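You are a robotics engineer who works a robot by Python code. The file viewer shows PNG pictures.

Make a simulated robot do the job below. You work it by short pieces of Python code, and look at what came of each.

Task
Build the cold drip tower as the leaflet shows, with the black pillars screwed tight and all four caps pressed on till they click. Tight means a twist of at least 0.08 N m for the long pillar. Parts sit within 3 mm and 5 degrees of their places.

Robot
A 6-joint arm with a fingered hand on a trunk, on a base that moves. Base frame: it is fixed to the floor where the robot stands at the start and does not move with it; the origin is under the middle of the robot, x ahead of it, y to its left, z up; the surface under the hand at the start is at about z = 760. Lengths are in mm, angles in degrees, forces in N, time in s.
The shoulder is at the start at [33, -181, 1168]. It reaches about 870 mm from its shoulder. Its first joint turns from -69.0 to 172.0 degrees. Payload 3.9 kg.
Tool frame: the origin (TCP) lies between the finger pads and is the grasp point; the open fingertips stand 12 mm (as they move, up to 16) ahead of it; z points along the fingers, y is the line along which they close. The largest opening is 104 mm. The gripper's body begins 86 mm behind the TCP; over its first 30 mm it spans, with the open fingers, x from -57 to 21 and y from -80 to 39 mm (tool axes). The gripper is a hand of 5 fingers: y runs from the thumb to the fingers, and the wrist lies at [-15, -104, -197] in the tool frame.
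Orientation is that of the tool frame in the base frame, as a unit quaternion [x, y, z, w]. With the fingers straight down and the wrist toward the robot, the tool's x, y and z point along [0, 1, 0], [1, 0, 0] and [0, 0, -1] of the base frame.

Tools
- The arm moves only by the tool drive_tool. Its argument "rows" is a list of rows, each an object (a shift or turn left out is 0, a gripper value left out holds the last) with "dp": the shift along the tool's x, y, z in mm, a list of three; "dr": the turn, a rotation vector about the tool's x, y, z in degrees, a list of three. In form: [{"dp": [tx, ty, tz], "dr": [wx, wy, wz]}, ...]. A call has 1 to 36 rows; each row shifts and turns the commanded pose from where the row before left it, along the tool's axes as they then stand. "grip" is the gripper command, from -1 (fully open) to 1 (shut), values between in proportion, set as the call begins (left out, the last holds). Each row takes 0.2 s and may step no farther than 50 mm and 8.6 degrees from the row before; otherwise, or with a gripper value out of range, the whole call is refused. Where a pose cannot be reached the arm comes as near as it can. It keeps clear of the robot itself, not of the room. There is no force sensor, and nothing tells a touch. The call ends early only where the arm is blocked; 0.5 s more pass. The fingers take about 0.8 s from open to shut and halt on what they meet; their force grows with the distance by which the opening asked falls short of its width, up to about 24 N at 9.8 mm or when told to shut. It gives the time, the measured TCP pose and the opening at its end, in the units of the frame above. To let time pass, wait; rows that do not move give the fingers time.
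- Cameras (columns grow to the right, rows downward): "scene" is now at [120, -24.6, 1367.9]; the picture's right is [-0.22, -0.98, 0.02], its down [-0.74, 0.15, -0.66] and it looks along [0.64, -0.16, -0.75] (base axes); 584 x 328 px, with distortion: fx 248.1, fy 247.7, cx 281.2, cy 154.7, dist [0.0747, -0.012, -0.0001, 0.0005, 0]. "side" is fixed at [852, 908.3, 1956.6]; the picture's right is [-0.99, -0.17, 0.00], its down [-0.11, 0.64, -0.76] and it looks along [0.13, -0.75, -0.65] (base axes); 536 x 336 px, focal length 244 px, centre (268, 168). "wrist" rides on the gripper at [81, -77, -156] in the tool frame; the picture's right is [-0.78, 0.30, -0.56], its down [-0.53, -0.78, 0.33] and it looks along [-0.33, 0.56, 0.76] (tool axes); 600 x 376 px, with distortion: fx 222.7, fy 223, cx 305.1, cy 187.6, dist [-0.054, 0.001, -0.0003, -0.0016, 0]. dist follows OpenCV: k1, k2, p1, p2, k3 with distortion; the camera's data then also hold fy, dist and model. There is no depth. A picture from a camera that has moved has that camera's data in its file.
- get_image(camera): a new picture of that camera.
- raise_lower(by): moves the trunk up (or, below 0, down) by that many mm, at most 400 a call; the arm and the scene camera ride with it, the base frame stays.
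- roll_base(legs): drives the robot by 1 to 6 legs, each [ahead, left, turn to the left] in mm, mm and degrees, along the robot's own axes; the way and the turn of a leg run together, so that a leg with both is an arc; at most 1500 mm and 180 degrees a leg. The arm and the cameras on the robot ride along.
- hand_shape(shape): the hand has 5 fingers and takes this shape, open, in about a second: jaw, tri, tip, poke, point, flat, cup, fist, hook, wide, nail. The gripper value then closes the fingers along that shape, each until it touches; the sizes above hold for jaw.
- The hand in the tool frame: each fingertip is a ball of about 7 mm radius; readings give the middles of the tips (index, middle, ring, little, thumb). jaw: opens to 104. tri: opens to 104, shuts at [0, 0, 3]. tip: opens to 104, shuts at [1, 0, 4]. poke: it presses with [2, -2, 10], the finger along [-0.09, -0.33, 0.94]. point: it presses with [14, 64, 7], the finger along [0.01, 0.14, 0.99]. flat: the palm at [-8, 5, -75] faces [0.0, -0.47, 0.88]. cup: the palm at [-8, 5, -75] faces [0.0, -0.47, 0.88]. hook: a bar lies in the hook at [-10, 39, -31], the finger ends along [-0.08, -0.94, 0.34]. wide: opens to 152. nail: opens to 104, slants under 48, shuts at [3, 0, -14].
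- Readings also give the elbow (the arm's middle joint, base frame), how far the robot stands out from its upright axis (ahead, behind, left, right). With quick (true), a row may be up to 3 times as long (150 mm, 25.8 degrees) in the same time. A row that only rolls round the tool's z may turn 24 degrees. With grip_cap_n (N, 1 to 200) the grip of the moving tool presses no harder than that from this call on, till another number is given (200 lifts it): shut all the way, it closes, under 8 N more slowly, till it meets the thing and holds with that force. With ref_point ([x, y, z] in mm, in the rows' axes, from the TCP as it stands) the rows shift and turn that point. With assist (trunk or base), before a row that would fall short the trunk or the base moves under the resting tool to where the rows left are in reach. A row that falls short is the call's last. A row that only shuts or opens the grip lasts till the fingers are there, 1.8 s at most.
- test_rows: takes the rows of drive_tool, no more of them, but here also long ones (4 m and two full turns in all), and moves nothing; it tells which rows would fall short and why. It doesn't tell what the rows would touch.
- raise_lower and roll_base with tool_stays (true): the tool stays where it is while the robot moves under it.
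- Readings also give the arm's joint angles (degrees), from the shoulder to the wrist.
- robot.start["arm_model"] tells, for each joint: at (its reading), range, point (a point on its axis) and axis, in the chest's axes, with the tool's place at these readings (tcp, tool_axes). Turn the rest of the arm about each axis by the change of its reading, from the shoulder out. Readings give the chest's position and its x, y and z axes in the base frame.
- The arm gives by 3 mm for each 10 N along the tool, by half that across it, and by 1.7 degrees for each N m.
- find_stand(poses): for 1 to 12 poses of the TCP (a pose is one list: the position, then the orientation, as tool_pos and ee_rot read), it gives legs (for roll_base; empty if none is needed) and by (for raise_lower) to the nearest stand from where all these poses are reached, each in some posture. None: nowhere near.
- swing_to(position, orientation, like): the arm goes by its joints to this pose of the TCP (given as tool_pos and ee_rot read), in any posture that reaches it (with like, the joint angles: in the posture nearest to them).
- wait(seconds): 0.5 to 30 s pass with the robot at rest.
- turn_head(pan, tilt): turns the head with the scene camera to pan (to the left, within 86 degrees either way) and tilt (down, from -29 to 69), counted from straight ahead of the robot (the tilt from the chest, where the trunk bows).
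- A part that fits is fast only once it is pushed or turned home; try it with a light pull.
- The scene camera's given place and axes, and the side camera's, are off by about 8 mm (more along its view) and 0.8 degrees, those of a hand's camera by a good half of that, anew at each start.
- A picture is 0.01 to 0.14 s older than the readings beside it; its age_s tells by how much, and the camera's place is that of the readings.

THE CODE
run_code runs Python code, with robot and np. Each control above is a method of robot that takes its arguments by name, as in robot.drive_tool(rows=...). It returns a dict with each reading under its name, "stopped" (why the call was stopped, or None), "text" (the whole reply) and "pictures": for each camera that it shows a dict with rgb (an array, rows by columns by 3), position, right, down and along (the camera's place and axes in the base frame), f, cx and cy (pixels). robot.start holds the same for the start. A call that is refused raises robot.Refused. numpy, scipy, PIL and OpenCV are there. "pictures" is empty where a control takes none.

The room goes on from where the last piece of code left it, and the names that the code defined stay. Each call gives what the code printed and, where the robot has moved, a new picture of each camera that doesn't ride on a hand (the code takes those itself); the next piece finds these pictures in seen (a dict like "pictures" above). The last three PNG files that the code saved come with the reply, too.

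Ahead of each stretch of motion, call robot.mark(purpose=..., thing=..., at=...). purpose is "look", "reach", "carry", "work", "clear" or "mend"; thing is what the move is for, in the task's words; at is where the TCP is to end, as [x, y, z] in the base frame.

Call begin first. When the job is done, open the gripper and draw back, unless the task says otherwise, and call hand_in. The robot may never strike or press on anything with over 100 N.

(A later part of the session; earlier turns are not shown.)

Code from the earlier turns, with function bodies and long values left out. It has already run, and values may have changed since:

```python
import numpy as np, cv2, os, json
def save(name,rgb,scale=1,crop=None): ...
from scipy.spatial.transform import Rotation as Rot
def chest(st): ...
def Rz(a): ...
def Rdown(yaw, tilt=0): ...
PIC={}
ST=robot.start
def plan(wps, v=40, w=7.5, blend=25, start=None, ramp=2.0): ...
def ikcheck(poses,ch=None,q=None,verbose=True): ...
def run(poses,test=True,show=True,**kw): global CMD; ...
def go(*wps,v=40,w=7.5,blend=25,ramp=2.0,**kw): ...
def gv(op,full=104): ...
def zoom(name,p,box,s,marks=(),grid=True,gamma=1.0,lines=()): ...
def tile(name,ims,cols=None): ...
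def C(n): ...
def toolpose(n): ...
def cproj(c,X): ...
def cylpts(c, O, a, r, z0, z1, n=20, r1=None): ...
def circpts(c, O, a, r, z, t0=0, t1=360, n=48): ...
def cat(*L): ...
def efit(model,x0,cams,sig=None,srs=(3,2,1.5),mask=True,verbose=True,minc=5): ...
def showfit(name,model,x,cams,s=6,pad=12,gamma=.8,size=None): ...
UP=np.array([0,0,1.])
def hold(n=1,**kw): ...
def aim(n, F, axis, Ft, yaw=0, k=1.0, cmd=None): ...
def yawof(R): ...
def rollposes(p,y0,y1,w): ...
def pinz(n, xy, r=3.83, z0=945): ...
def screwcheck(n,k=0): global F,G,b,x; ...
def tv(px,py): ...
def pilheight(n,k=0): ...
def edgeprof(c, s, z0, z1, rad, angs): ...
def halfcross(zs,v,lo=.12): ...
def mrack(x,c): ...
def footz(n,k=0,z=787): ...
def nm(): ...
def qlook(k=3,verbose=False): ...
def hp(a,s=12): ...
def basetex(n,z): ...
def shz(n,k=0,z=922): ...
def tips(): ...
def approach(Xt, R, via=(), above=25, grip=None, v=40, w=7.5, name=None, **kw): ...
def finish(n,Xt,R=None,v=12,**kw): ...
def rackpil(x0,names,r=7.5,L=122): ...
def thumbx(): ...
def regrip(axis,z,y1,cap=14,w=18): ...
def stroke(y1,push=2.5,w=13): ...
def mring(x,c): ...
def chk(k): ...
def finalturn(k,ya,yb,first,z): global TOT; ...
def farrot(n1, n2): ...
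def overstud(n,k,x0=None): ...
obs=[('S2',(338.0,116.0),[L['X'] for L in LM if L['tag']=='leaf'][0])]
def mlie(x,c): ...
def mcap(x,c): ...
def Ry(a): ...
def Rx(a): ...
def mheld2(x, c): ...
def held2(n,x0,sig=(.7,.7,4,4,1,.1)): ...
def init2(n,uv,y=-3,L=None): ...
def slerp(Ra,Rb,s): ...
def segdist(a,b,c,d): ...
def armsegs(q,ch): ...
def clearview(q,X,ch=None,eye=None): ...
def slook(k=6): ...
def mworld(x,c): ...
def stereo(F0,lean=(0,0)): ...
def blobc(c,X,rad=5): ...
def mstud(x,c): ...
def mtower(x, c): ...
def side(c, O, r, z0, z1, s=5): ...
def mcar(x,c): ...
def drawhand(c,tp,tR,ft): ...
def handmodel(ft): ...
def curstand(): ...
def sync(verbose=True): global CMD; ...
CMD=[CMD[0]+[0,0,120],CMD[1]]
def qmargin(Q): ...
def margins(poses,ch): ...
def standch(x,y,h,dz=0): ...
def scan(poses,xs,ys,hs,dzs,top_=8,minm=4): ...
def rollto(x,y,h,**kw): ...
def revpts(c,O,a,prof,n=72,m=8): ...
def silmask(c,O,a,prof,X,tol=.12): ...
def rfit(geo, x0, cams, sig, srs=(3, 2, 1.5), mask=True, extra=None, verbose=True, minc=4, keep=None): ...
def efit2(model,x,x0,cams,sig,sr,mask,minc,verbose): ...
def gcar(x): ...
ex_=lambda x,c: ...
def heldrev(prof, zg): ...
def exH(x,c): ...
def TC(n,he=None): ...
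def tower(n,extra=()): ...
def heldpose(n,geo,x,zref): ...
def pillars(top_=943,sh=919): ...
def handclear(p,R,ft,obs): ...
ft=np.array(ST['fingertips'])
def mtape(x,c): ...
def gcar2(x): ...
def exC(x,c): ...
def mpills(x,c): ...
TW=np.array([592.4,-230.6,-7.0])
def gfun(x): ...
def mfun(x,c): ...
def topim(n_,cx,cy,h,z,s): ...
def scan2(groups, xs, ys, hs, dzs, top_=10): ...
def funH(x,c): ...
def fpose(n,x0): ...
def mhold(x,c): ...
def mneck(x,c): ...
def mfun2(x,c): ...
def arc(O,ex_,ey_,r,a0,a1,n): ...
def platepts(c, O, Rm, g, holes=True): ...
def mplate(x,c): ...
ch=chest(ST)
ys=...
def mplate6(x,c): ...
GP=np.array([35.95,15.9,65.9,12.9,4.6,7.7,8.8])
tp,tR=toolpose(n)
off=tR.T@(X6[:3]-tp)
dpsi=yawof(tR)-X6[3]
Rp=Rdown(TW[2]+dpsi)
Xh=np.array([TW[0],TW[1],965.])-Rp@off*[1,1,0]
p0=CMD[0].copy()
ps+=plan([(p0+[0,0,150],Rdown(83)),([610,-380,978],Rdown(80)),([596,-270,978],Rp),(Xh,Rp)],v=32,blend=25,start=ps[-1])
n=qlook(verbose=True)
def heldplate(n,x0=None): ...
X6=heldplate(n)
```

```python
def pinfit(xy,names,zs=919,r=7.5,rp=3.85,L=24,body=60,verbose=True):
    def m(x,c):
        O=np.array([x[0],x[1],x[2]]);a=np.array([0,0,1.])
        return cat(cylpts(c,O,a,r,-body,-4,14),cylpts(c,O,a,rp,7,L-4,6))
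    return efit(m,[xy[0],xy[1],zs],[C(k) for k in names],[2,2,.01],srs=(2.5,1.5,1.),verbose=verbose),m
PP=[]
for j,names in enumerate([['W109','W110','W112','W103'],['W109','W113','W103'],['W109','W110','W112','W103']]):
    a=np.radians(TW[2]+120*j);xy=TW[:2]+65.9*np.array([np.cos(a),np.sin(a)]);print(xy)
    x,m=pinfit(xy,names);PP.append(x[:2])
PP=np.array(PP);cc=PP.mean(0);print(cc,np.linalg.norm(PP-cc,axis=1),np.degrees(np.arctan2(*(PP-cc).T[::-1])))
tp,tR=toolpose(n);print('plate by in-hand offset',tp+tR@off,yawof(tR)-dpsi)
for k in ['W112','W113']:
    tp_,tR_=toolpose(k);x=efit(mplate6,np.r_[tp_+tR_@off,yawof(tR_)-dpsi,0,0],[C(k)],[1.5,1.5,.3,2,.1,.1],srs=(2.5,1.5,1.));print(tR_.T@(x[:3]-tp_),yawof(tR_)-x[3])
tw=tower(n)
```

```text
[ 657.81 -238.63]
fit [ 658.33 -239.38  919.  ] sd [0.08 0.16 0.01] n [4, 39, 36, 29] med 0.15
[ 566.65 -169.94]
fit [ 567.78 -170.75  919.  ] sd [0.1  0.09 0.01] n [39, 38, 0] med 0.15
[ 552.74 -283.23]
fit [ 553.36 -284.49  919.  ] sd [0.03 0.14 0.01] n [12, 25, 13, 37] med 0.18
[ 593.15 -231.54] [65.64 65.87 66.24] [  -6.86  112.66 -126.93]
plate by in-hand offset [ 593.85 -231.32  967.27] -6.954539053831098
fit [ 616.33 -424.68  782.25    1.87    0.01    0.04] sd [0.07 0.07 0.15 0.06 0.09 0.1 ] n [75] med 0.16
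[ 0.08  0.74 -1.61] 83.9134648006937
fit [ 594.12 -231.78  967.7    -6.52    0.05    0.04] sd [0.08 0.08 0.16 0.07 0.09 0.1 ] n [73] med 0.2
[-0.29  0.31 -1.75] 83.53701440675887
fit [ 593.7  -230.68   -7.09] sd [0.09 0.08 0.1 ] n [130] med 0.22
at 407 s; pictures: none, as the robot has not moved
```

```python
def mtop(x,c,js=(0,1,2),zs=None):
    L=[]
    for j in js:
        a=np.radians(x[2]+120*j);O=np.array([x[0]+65.9*np.cos(a),x[1]+65.9*np.sin(a),x[3]])
        L+=[cylpts(c,O,UP,x[4],-70,-4,14),cylpts(c,O,UP,x[5],7,20,5)]
        above=c['position'][2]>x[3]
        L+=[circpts(c,O,UP,x[4],0,-140,140,12)]
    return cat(*L)
for names in (['W109'],['W110','W112'],['W113'],['W109','W110','W112','W113','W103']):
    x=efit(mtop,[593,-231.2,-7,919,7.5,3.85],[C(k) for k in names],[2,2,2,1 if len(names)>1 else .1,.2,.2],srs=(2.5,1.5,1.))
XT=x
showfit('a.png',mtop,XT,[C('W113'),C('W109'),C('W110')],size=640)
tile('b.png',[zoom(None,PIC['W113'],(255,140,315,195),14,lines=[cproj(C('W113'),mtop(XT,C('W113'))[0])],gamma=.6),zoom(None,PIC['W113'],(205,265,275,320),14,lines=[cproj(C('W113'),mtop(XT,C('W113'))[0])],gamma=.6)])
```

```text
fit [ 592.6  -231.26   -7.18  919.      7.61    4.22] sd [0.09 0.07 0.1  0.1  0.05 0.12] n [71] med 0.29
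fit [ 591.53 -234.75   -6.04  919.63    7.52    3.88] sd [0.17 0.43 0.11 0.08 0.03 0.07] n [80, 62] med 0.09
fit [ 593.57 -231.45   -6.95  919.03    7.78    3.85] sd [0.09 0.07 0.08 0.1  0.05 0.1 ] n [80] med 0.19
fit [ 592.96 -231.54   -7.02  919.38    7.7     3.95] sd [0.02 0.04 0.03 0.06 0.02 0.04] n [69, 74, 61, 83, 90] med 0.18
at 407 s; pictures: a.png, b.png
```

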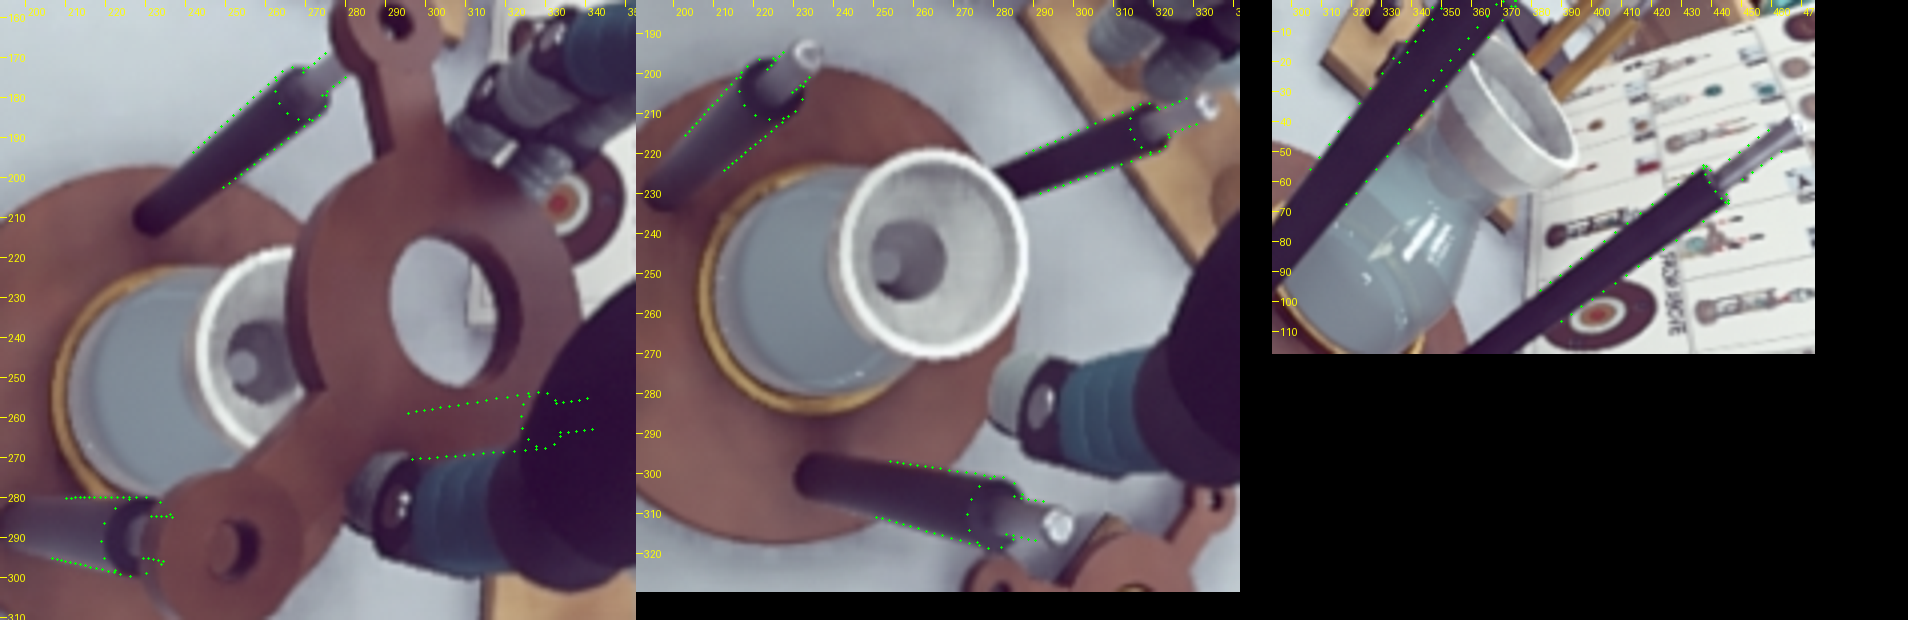

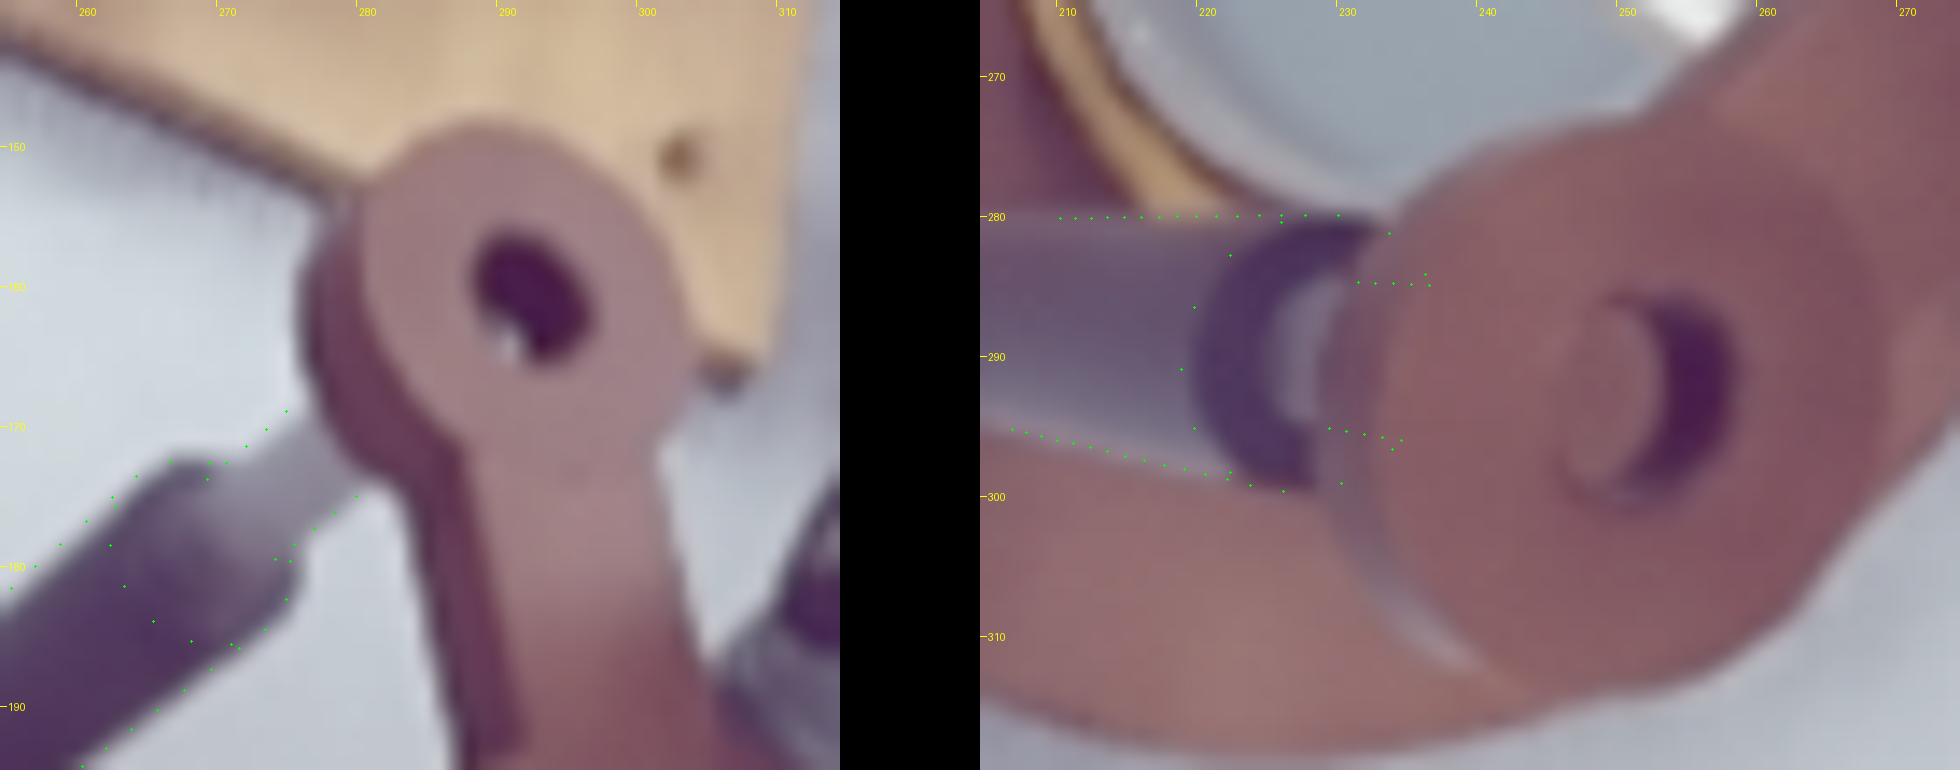

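```python
def platecheck(n,zs=919.3,js=(1,2)):
    tp,tR=toolpose(n)
    xp=efit(mplate6,np.r_[tp+tR@off,yawof(tR)-dpsi,0,0],[C(n)],[1.5,1.5,.3,2,.1,.1],srs=(2.5,1.5,1.))
    def m(x,c):
        L=[]
        for j in js:
            a=np.radians(x[2]+120*j);O=np.array([x[0]+65.9*np.cos(a),x[1]+65.9*np.sin(a),zs])
            L+=[cylpts(c,O,UP,7.65,-80,-6,18),circpts(c,O,UP,7.6,0,-80,80,9)]
        return cat(*L)
    xt=efit(m,XT[:3],[C(n)],[1,1,.5],srs=(2.5,1.5,1.))
    print('plate-pins',xp[:2]-xt[:2],xp[3]-xt[2],'top z',xp[2])
    showfit('a.png',lambda x,c:cat(mplate6(xp,c),m(xt,c)),None,[C(n)],size=1200)
    return xp,xt
off=np.array([-0.29,0.31,-1.75]);dpsi=83.54
go((CMD[0]+[-.55,.35,-10.5],Rz(-.43)@CMD[1]),v=6)
n=qlook(verbose=True);xp,xt=platecheck(n)
```

```text
t 407.6 stop None pos [591.3, -231.4, 956.1] err [-0.47 -0.45  1.6 ] rot err [ 0.23 -0.03 -0.21] open 64.6 j [21.7, 36.4, 0.0, 108.9, 61.9, -92.3, -26.6]
W114: 77 lm, corr [ 0.47  0.63 -0.29  0.04 -0.02 -0.1 ] med 0.08 tool [ 592.01 -231.98  955.75] vs cmd [ 0.24 -1.03  1.25] [ 0.09  0.02 -0.1 ]
fit [ 592.21 -231.89  957.77   -7.17    0.02    0.03] sd [0.08 0.08 0.17 0.07 0.09 0.1 ] n [73] med 0.19
fit [ 592.38 -231.64   -7.14] sd [0.08 0.07 0.07] n [86] med 0.23
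plate-pins [-0.18 -0.25] -0.03909930220799307 top z 957.771690296158
at 408 s; pictures: scene, side, a.png
```

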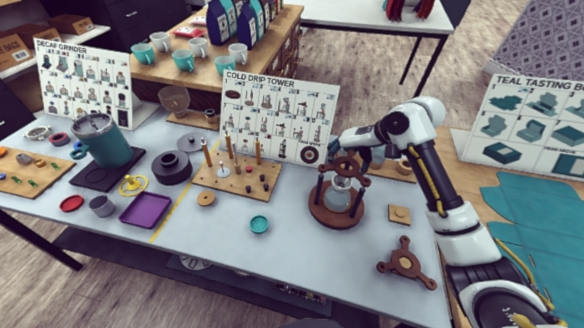

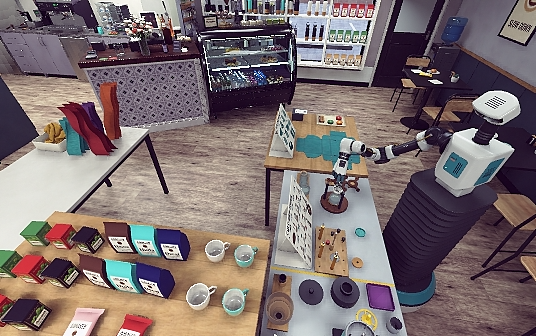

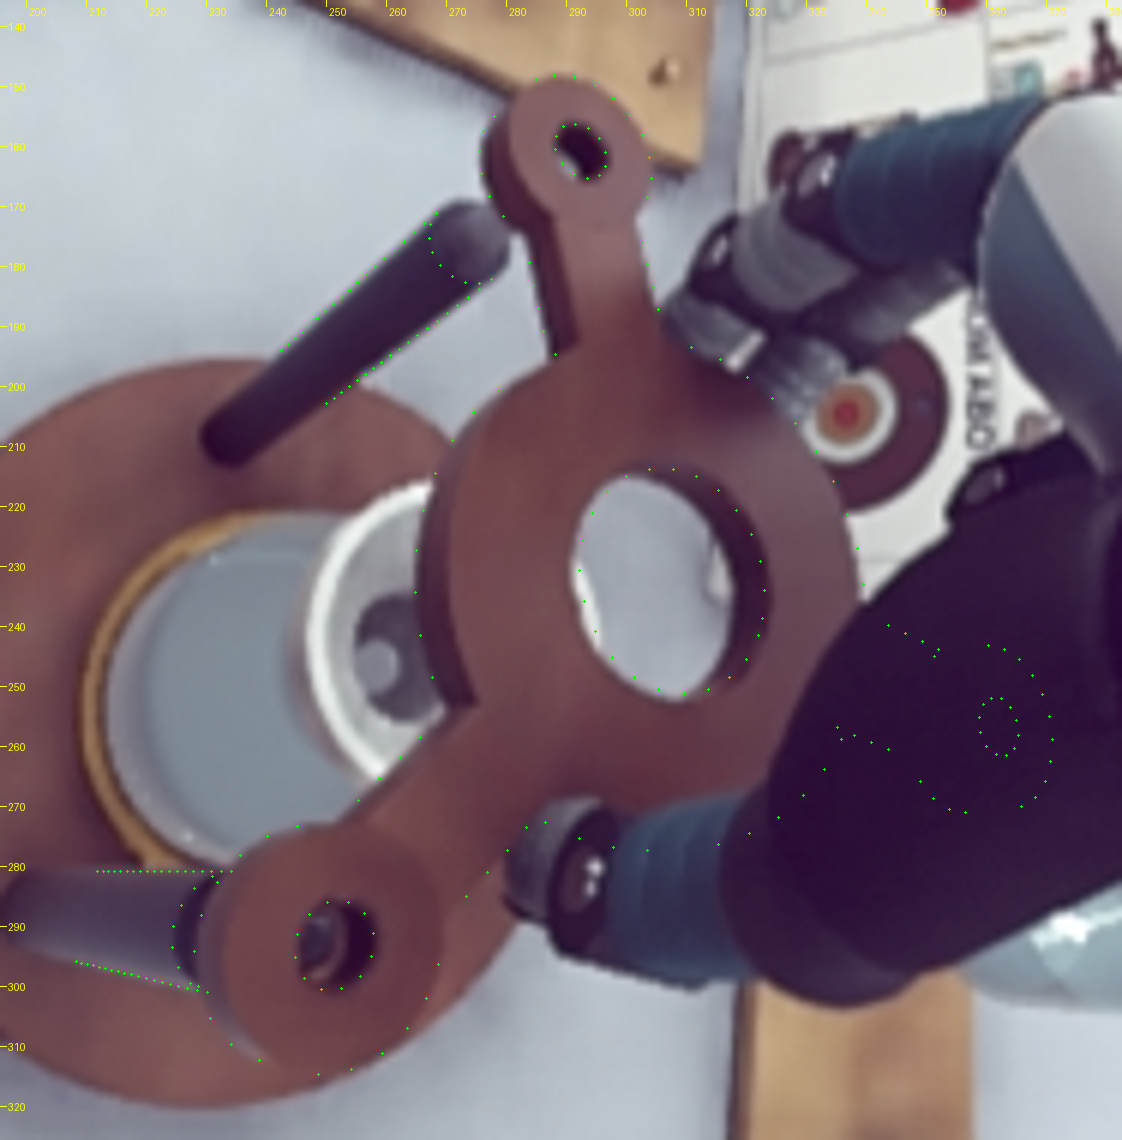

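```python
go((CMD[0]+[.5,.3,-2],CMD[1]),(CMD[0]+[.5,.3,-13],CMD[1]),v=4,blend=2)
n=qlook(verbose=True);print(tips());xp,xt=platecheck(n)
print(efit(mplate6,xp,[C(n)],[1.5,1.5,1.5,2,2,2],srs=(2.5,1.5,1.)))
```

```text
t 408.8 stop None pos [591.4, -230.0, 942.2] err [-0.87  0.65  0.7 ] rot err [ 0.23 -0.03 -0.21] open 64.6 j [20.7, 35.3, 0.0, 107.9, 60.7, -91.2, -28.1]
W115: 82 lm, corr [-0.26  0.11  0.47 -0.04 -0.03  0.02] med 0.08 tool [ 593.01 -230.59  941.65] vs cmd [0.74 0.06 0.15] [ 0.21 -0.04 -0.06]
[[10.0, 38.6, 4.7], [-9.3, 39.6, 3.5], [-0.2, -40.3, 3.9]]
fit [ 593.2  -230.71  943.46   -7.18    0.03   -0.01] sd [0.08 0.08 0.16 0.07 0.09 0.1 ] n [71] med 0.18
fit [ 592.49 -231.74   -7.65] sd [0.11 0.07 0.09] n [79] med 0.15
plate-pins [0.72 1.03] 0.47608974983908237 top z 943.4631830139907
fit [ 593.29 -230.69  943.29   -6.99    0.51   -0.49] sd [0.16 0.08 0.52 0.13 0.37 0.61] n [71] med 0.18
[ 593.29 -230.69  943.29   -6.99    0.51   -0.49]
at 409 s; pictures: scene, side, a.png
```

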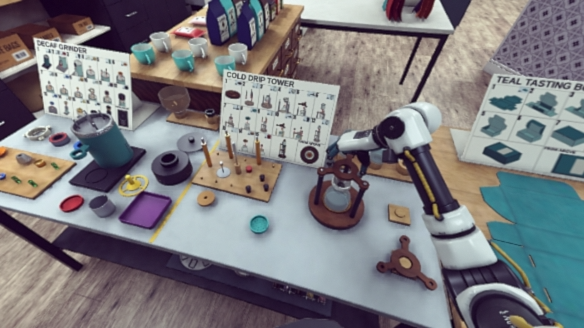

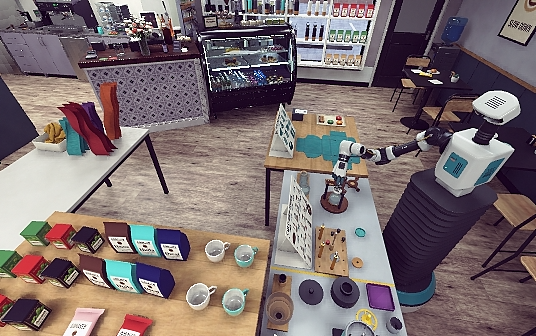

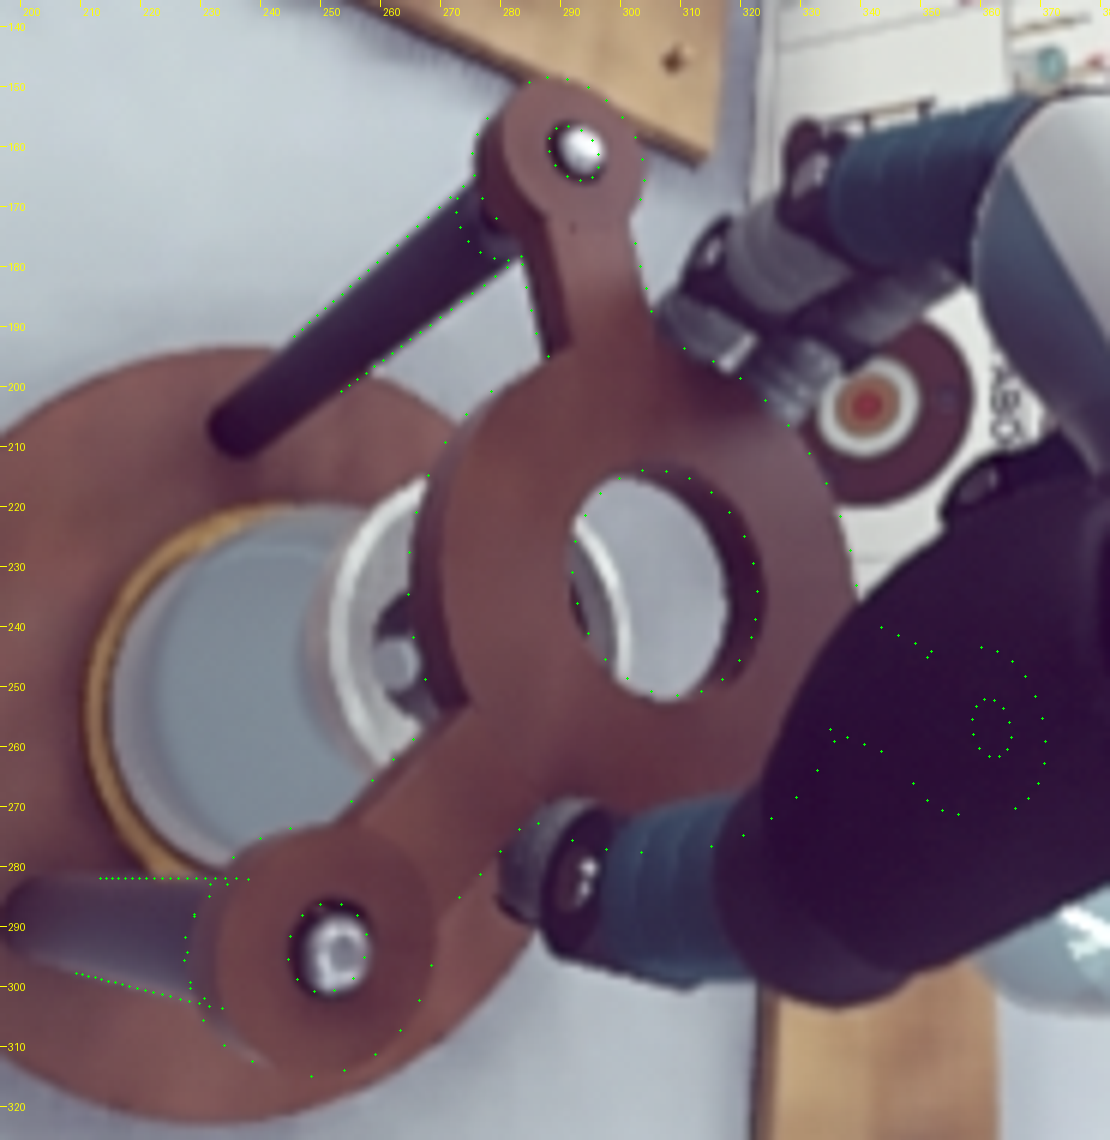

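```python
go((CMD[0]+[-.1,-.4,-15.5],CMD[1]),v=5)
n=qlook(verbose=True);print(tips());xp,xt=platecheck(n)
print(efit(mplate6,xp,[C(n)],[1.5,1.5,1.5,2,2,2],srs=(2.5,1.5,1.)))
s_=slook();zoom('b.png',PIC[s_],(300,140,390,230),10,gamma=.7)
```

```text
t 410.0 stop None pos [592.7, -231.6, 929.0] err [ 0.53 -0.55  3.  ] rot err [ 0.21 -0.14 -0.21] open 64.6 j [19.5, 34.7, 0.0, 106.8, 59.7, -89.8, -29.7]
W116: 87 lm, corr [ 0.75 -0.84  0.5  -0.02 -0.1  -0.15] med 0.08 tool [ 592.12 -231.46  927.7 ] vs cmd [-0.05 -0.41  1.7 ] [ 0.14 -0.15 -0.19]
[[10.0, 38.6, 4.7], [-9.3, 39.6, 3.5], [-0.2, -40.3, 3.9]]
fit [ 592.34 -231.56  929.34   -7.26    0.02   -0.02] sd [0.08 0.07 0.16 0.07 0.09 0.1 ] n [74] med 0.18
fit [ 591.13 -231.76   -8.02] sd [0.08 0.06 0.07] n [69] med 0.1
plate-pins [1.22 0.2 ] 0.7588718168561002 top z 929.3409892290074
fit [ 592.54 -231.45  928.92   -7.05    0.51   -0.35] sd [0.16 0.09 0.5  0.13 0.34 0.62] n [72] med 0.21
[ 592.54 -231.45  928.92   -7.05    0.51   -0.35]
at 410 s; pictures: scene, side, a.png, b.png
```

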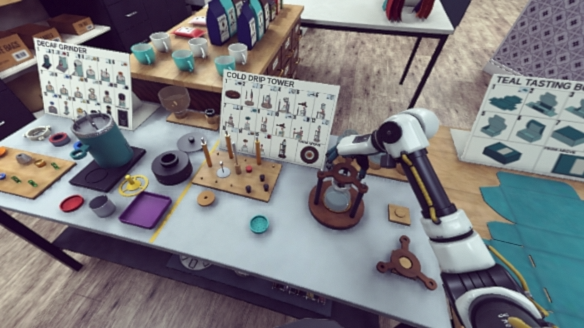

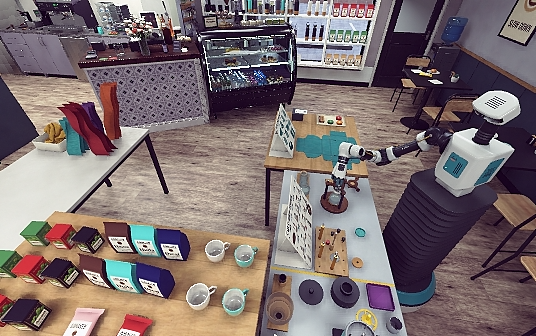

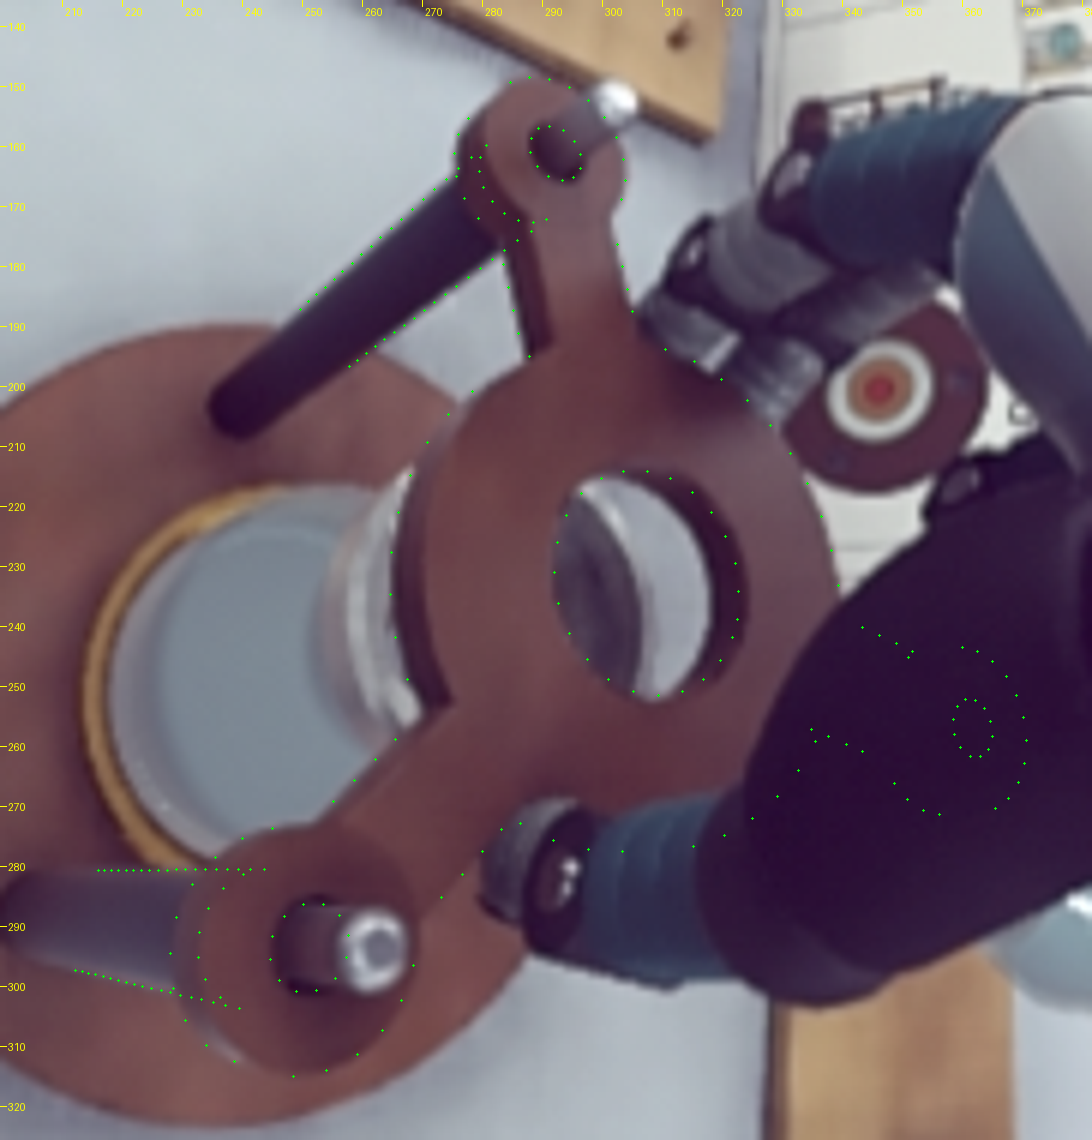

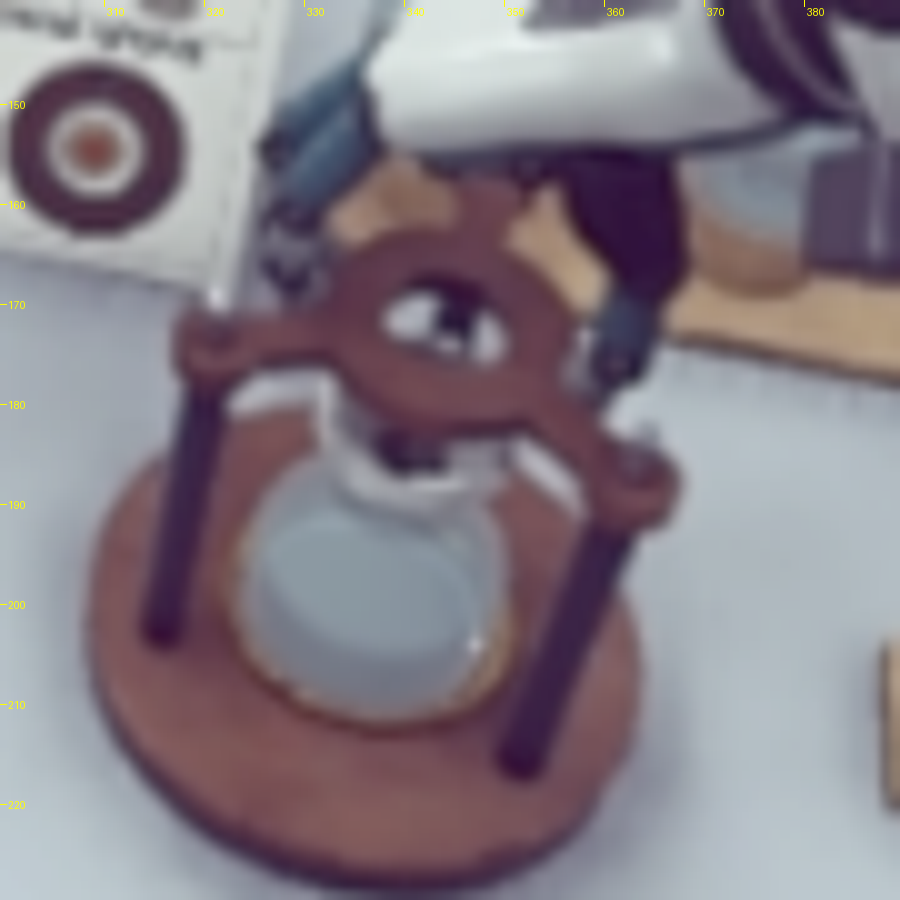

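```python
names=['W116','W113','W103','W77','W53','W11']
tile('a.png',[side(C(k),(803,-342),50,765,900,4) for k in names],3)
tile('b.png',[side(C(k),(803,-235),60,765,950,4) for k in ['W110','W112','W103','W77','W53','W11']],3)
```

```text
at 410 s; pictures: a.png, b.png
```

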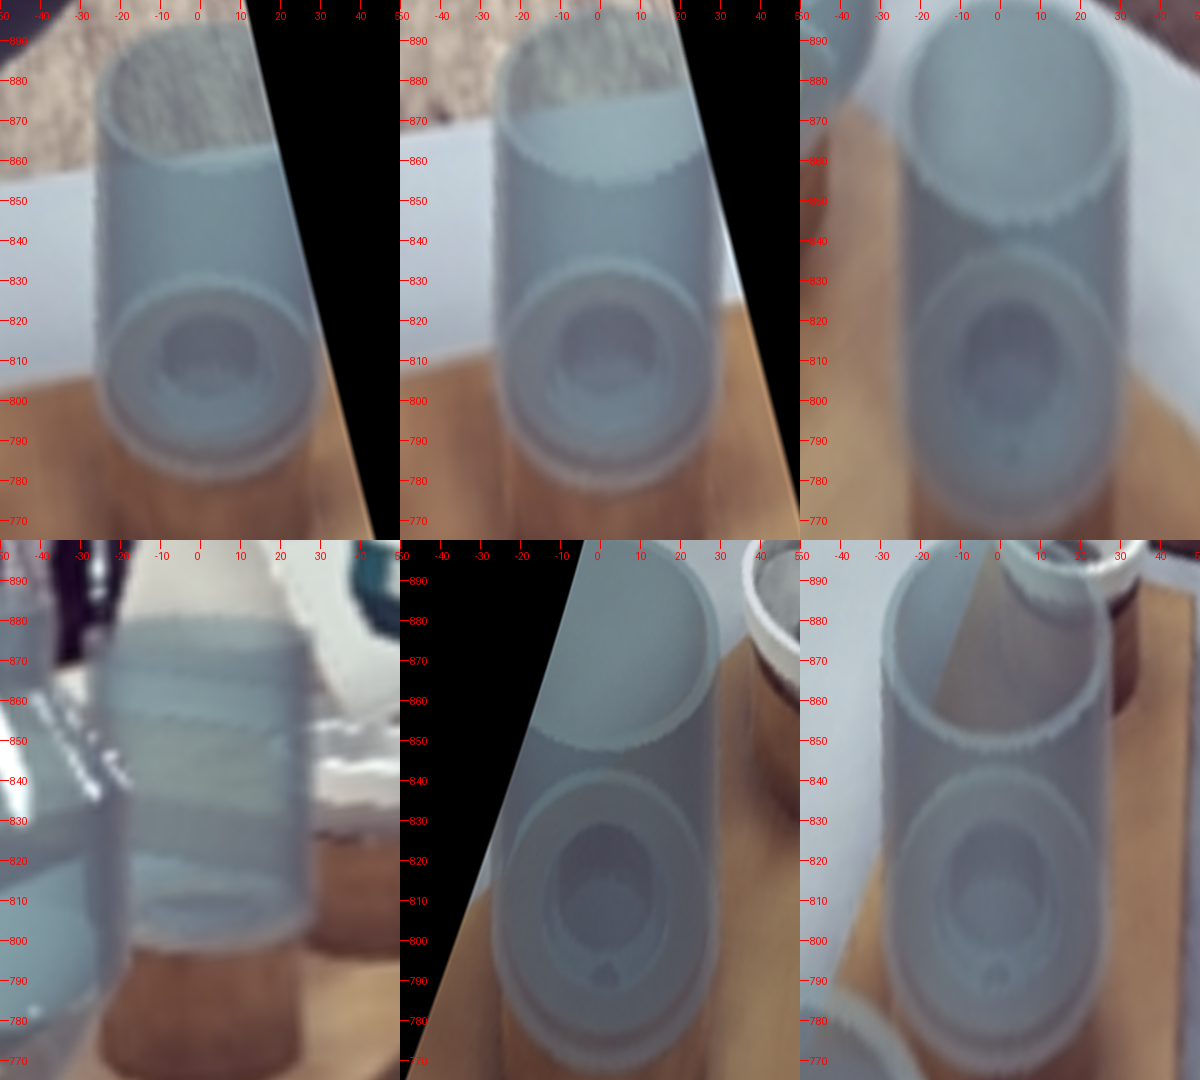

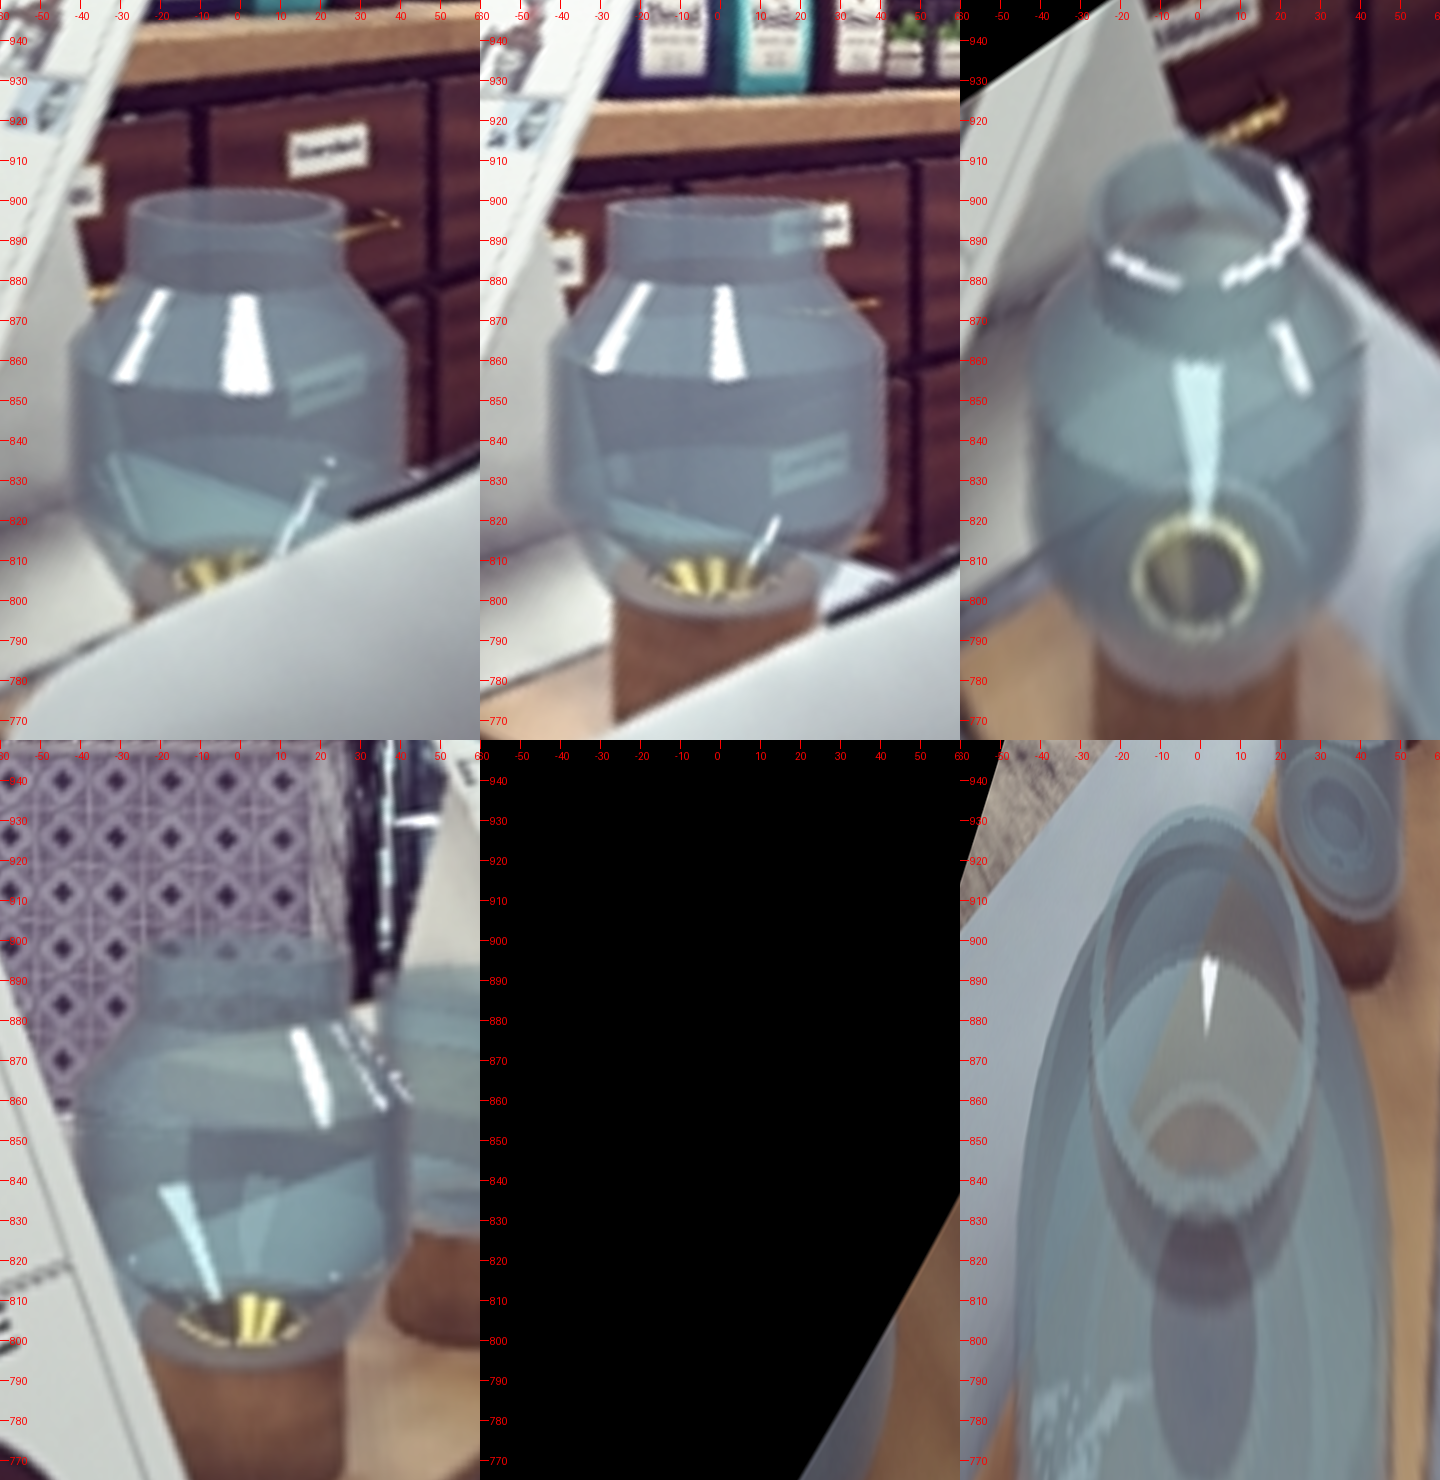

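```python
def mbeak(x,c): # x,y,r,zbot,ztop
    O=[x[0],x[1],0]
    return cat(cylpts(c,O,UP,x[2],x[3]+4,x[4]-4,14),circpts(c,O,UP,x[2],x[3],-70,70,14),circpts(c,O,UP,x[2],x[4],110,250,14))
names=['W116','W113','W103','W77','W53','W11']
XK=efit(mbeak,[802,-344,27.5,805,876],[C(k) for k in names],[3,3,2,3,3],srs=(3,2,1.5))
showfit('a.png',mbeak,XK,[C(k) for k in names],size=600)
def gbulb(x): return np.array([x[0],x[1],0]),UP,[(x[2],x[3]),(x[4],x[5]),(x[4],x[6]),(x[7],x[8]),(x[7],x[9])]
```

```text
fit [ 804.77 -344.69   28.89  806.21  876.15] sd [0.05 0.05 0.04 0.12 0.09] n [37, 43, 56, 53, 39, 54] med 0.18
at 410 s; pictures: a.png
```

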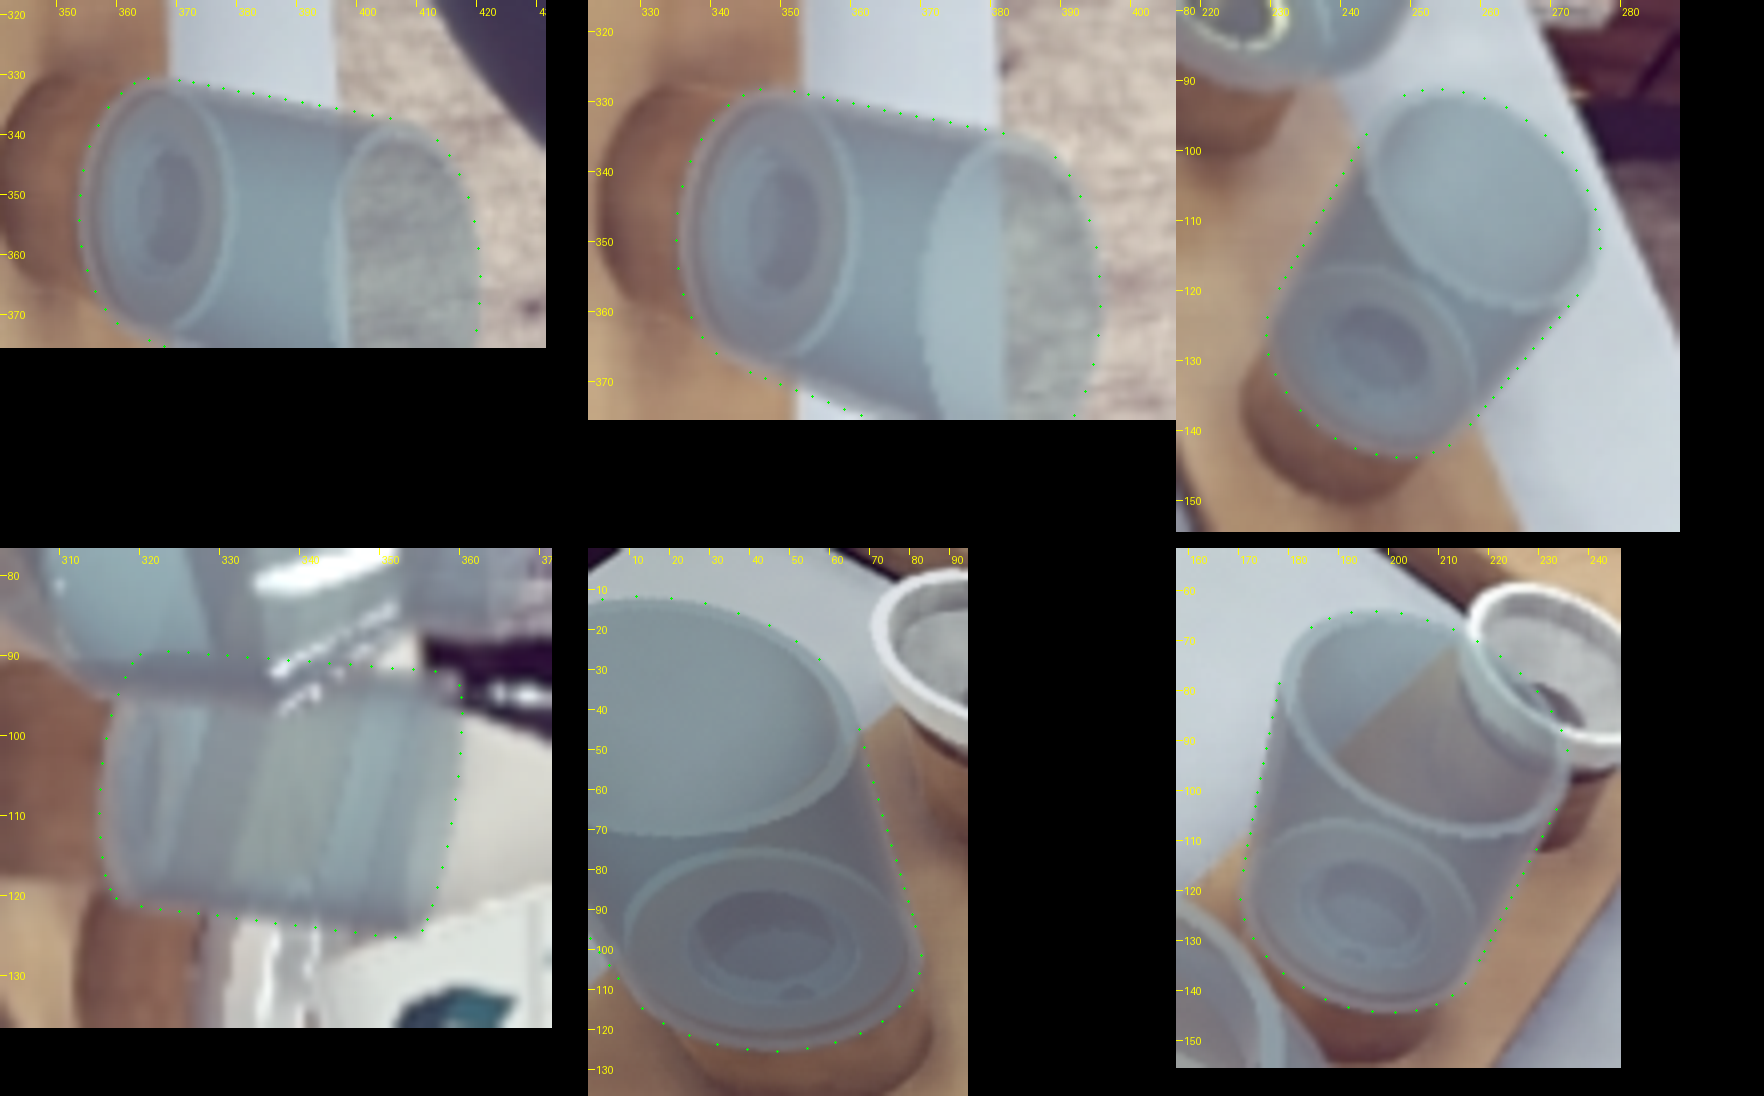

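```python
def gbulb(x): return np.array([x[0],x[1],0]),UP,[(x[3],x[2]),(x[5],x[4]),(x[6],x[4]),(x[8],x[7]),(x[9],x[7])]
names=['W110','W112','W103','W77']
XU,mU=rfit(gbulb,[803,-235,27,804,42,826,861,27,882,898],[C(k) for k in names],[3,3,2,2,2,3,3,2,3,3])
showfit('a.png',mU,XU,[C(k) for k in names],size=700)
ch=chest(ST)
ys=[-40,-20,0,10,20,30,40,50,60,70,80]
for nm_,p in [('pick',[804.8,-344.7,864]),('lift',[804.8,-344.7,925]),('mid',[720,-340,1020]),('above',[592.6,-231.4,1040]),('place',[592.6,-231.4,987])]:
    m,Q=margins([(p,Rdown(y)) for y in ys],ch);print(nm_,dict(zip(ys,np.round(m).tolist())))
obs=[(np.array([XU[0],XU[1],830.]),np.array([XU[0],XU[1],861.]),42),(np.array([XU[0],XU[1],870.]),np.array([XU[0],XU[1],880.]),33)]
ft=[[8.6,45,3.6],[-8.6,45,4.2],[-24.3,-7,-56.4],[-35.5,-8,-61.3],[.4,-45.5,3]]
for y in ys: print(y,handclear(np.array([804.8,-344.7,864]),Rdown(y),ft,obs),handclear(np.array([804.8,-344.7,864]),Rdown(y),ft,[(np.array([804.8,-344.7,810.]),np.array([804.8,-344.7,850.]),29)]))
```

```text
fit [ 802.08 -234.58   29.03  806.89   41.79  828.26  864.63   27.21  883.01  898.73] sd [0.06 0.06 0.17 0.15 0.06 0.23 0.15 0.06 0.24 0.04] n [105, 136, 143, 136] med 0.19
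Traceback (most recent call last):
  File "code124", line 4, in <module>
    showfit('a.png',mU,XU,[C(k) for k in names],size=700)
    ~~~~~~~^^^^^^^^^^^^^^^^^^^^^^^^^^^^^^^^^^^^^^^^^^^^^^
  File "code17", line 99, in showfit
    uv=cproj(c,model(x,c)[0]);H,W=c['rgb'].shape[:2]
               ~~~~~^^^^^
  File "code89", line 19, in model
    X,T=revpts(c,*geo(x_));r=(X[M[id(c)]],T[M[id(c)]])
                                ~^^^^^^^
KeyError: 139686629613504
at 410 s; pictures: none, as the robot has not moved
```

```python
cams=[C(k) for k in names]
XU,mU=rfit(gbulb,XU,cams,[3,3,2,2,2,3,3,2,3,3])
showfit('a.png',mU,XU,cams,size=600)
ch=chest(ST)
ys=[-40,-20,0,10,20,30,40,50,60,70,80]
for nm_,p in [('pick',[804.8,-344.7,864]),('lift',[804.8,-344.7,925]),('mid',[720,-340,1020]),('above',[592.6,-231.4,1040]),('place',[592.6,-231.4,987])]:
    m,Q=margins([(p,Rdown(y)) for y in ys],ch);print(nm_,dict(zip(ys,np.round(m).tolist())))
obs=[(np.array([XU[0],XU[1],830.]),np.array([XU[0],XU[1],861.]),42),(np.array([XU[0],XU[1],870.]),np.array([XU[0],XU[1],880.]),33)]
ft=[[8.6,45,3.6],[-8.6,45,4.2],[-24.3,-7,-56.4],[-35.5,-8,-61.3],[.4,-45.5,3]]
for y in ys: print(y,handclear(np.array([804.8,-344.7,864]),Rdown(y),ft,obs))
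```

```text
fit [ 802.1  -234.57   29.1   806.92   41.8   828.26  864.68   27.2   882.86  898.72] sd [0.06 0.06 0.17 0.15 0.06 0.23 0.15 0.06 0.24 0.04] n [107, 132, 144, 136] med 0.19
pick {-40: 29.0, -20: 43.0, 0: 48.0, 10: 48.0, 20: 46.0, 30: 40.0, 40: 26.0, 50: -1.0, 60: -1.0, 70: -1.0, 80: -1.0}
lift {-40: 39.0, -20: 43.0, 0: 46.0, 10: 47.0, 20: 47.0, 30: 46.0, 40: 43.0, 50: 28.0, 60: -1.0, 70: -1.0, 80: -1.0}
mid {-40: 11.0, -20: 16.0, 0: 21.0, 10: 24.0, 20: 27.0, 30: 28.0, 40: 29.0, 50: 27.0, 60: 23.0, 70: 19.0, 80: 13.0}
above {-40: -1.0, -20: 1.0, 0: 2.0, 10: 2.0, 20: 4.0, 30: 7.0, 40: 11.0, 50: 15.0, 60: 17.0, 70: 16.0, 80: 14.0}
place {-40: 5.0, -20: 8.0, 0: 10.0, 10: 11.0, 20: 13.0, 30: 15.0, 40: 19.0, 50: 21.0, 60: 23.0, 70: 22.0, 80: 19.0}
-40 (np.float64(32.94216660938805), 13)
-20 (np.float64(50.981289737003934), 13)
0 (np.float64(62.180096994152336), 1)
10 (np.float64(54.30155068391062), 1)
20 (np.float64(46.22996602754728), 1)
30 (np.float64(38.20716654610182), 1)
40 (np.float64(30.56243931087353), 1)
50 (np.float64(23.720955398372524), 1)
60 (np.float64(18.199741615050556), 1)
70 (np.float64(14.551961767232854), 1)
80 (np.float64(13.231804959690969), 1)
at 410 s; pictures: a.png
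```

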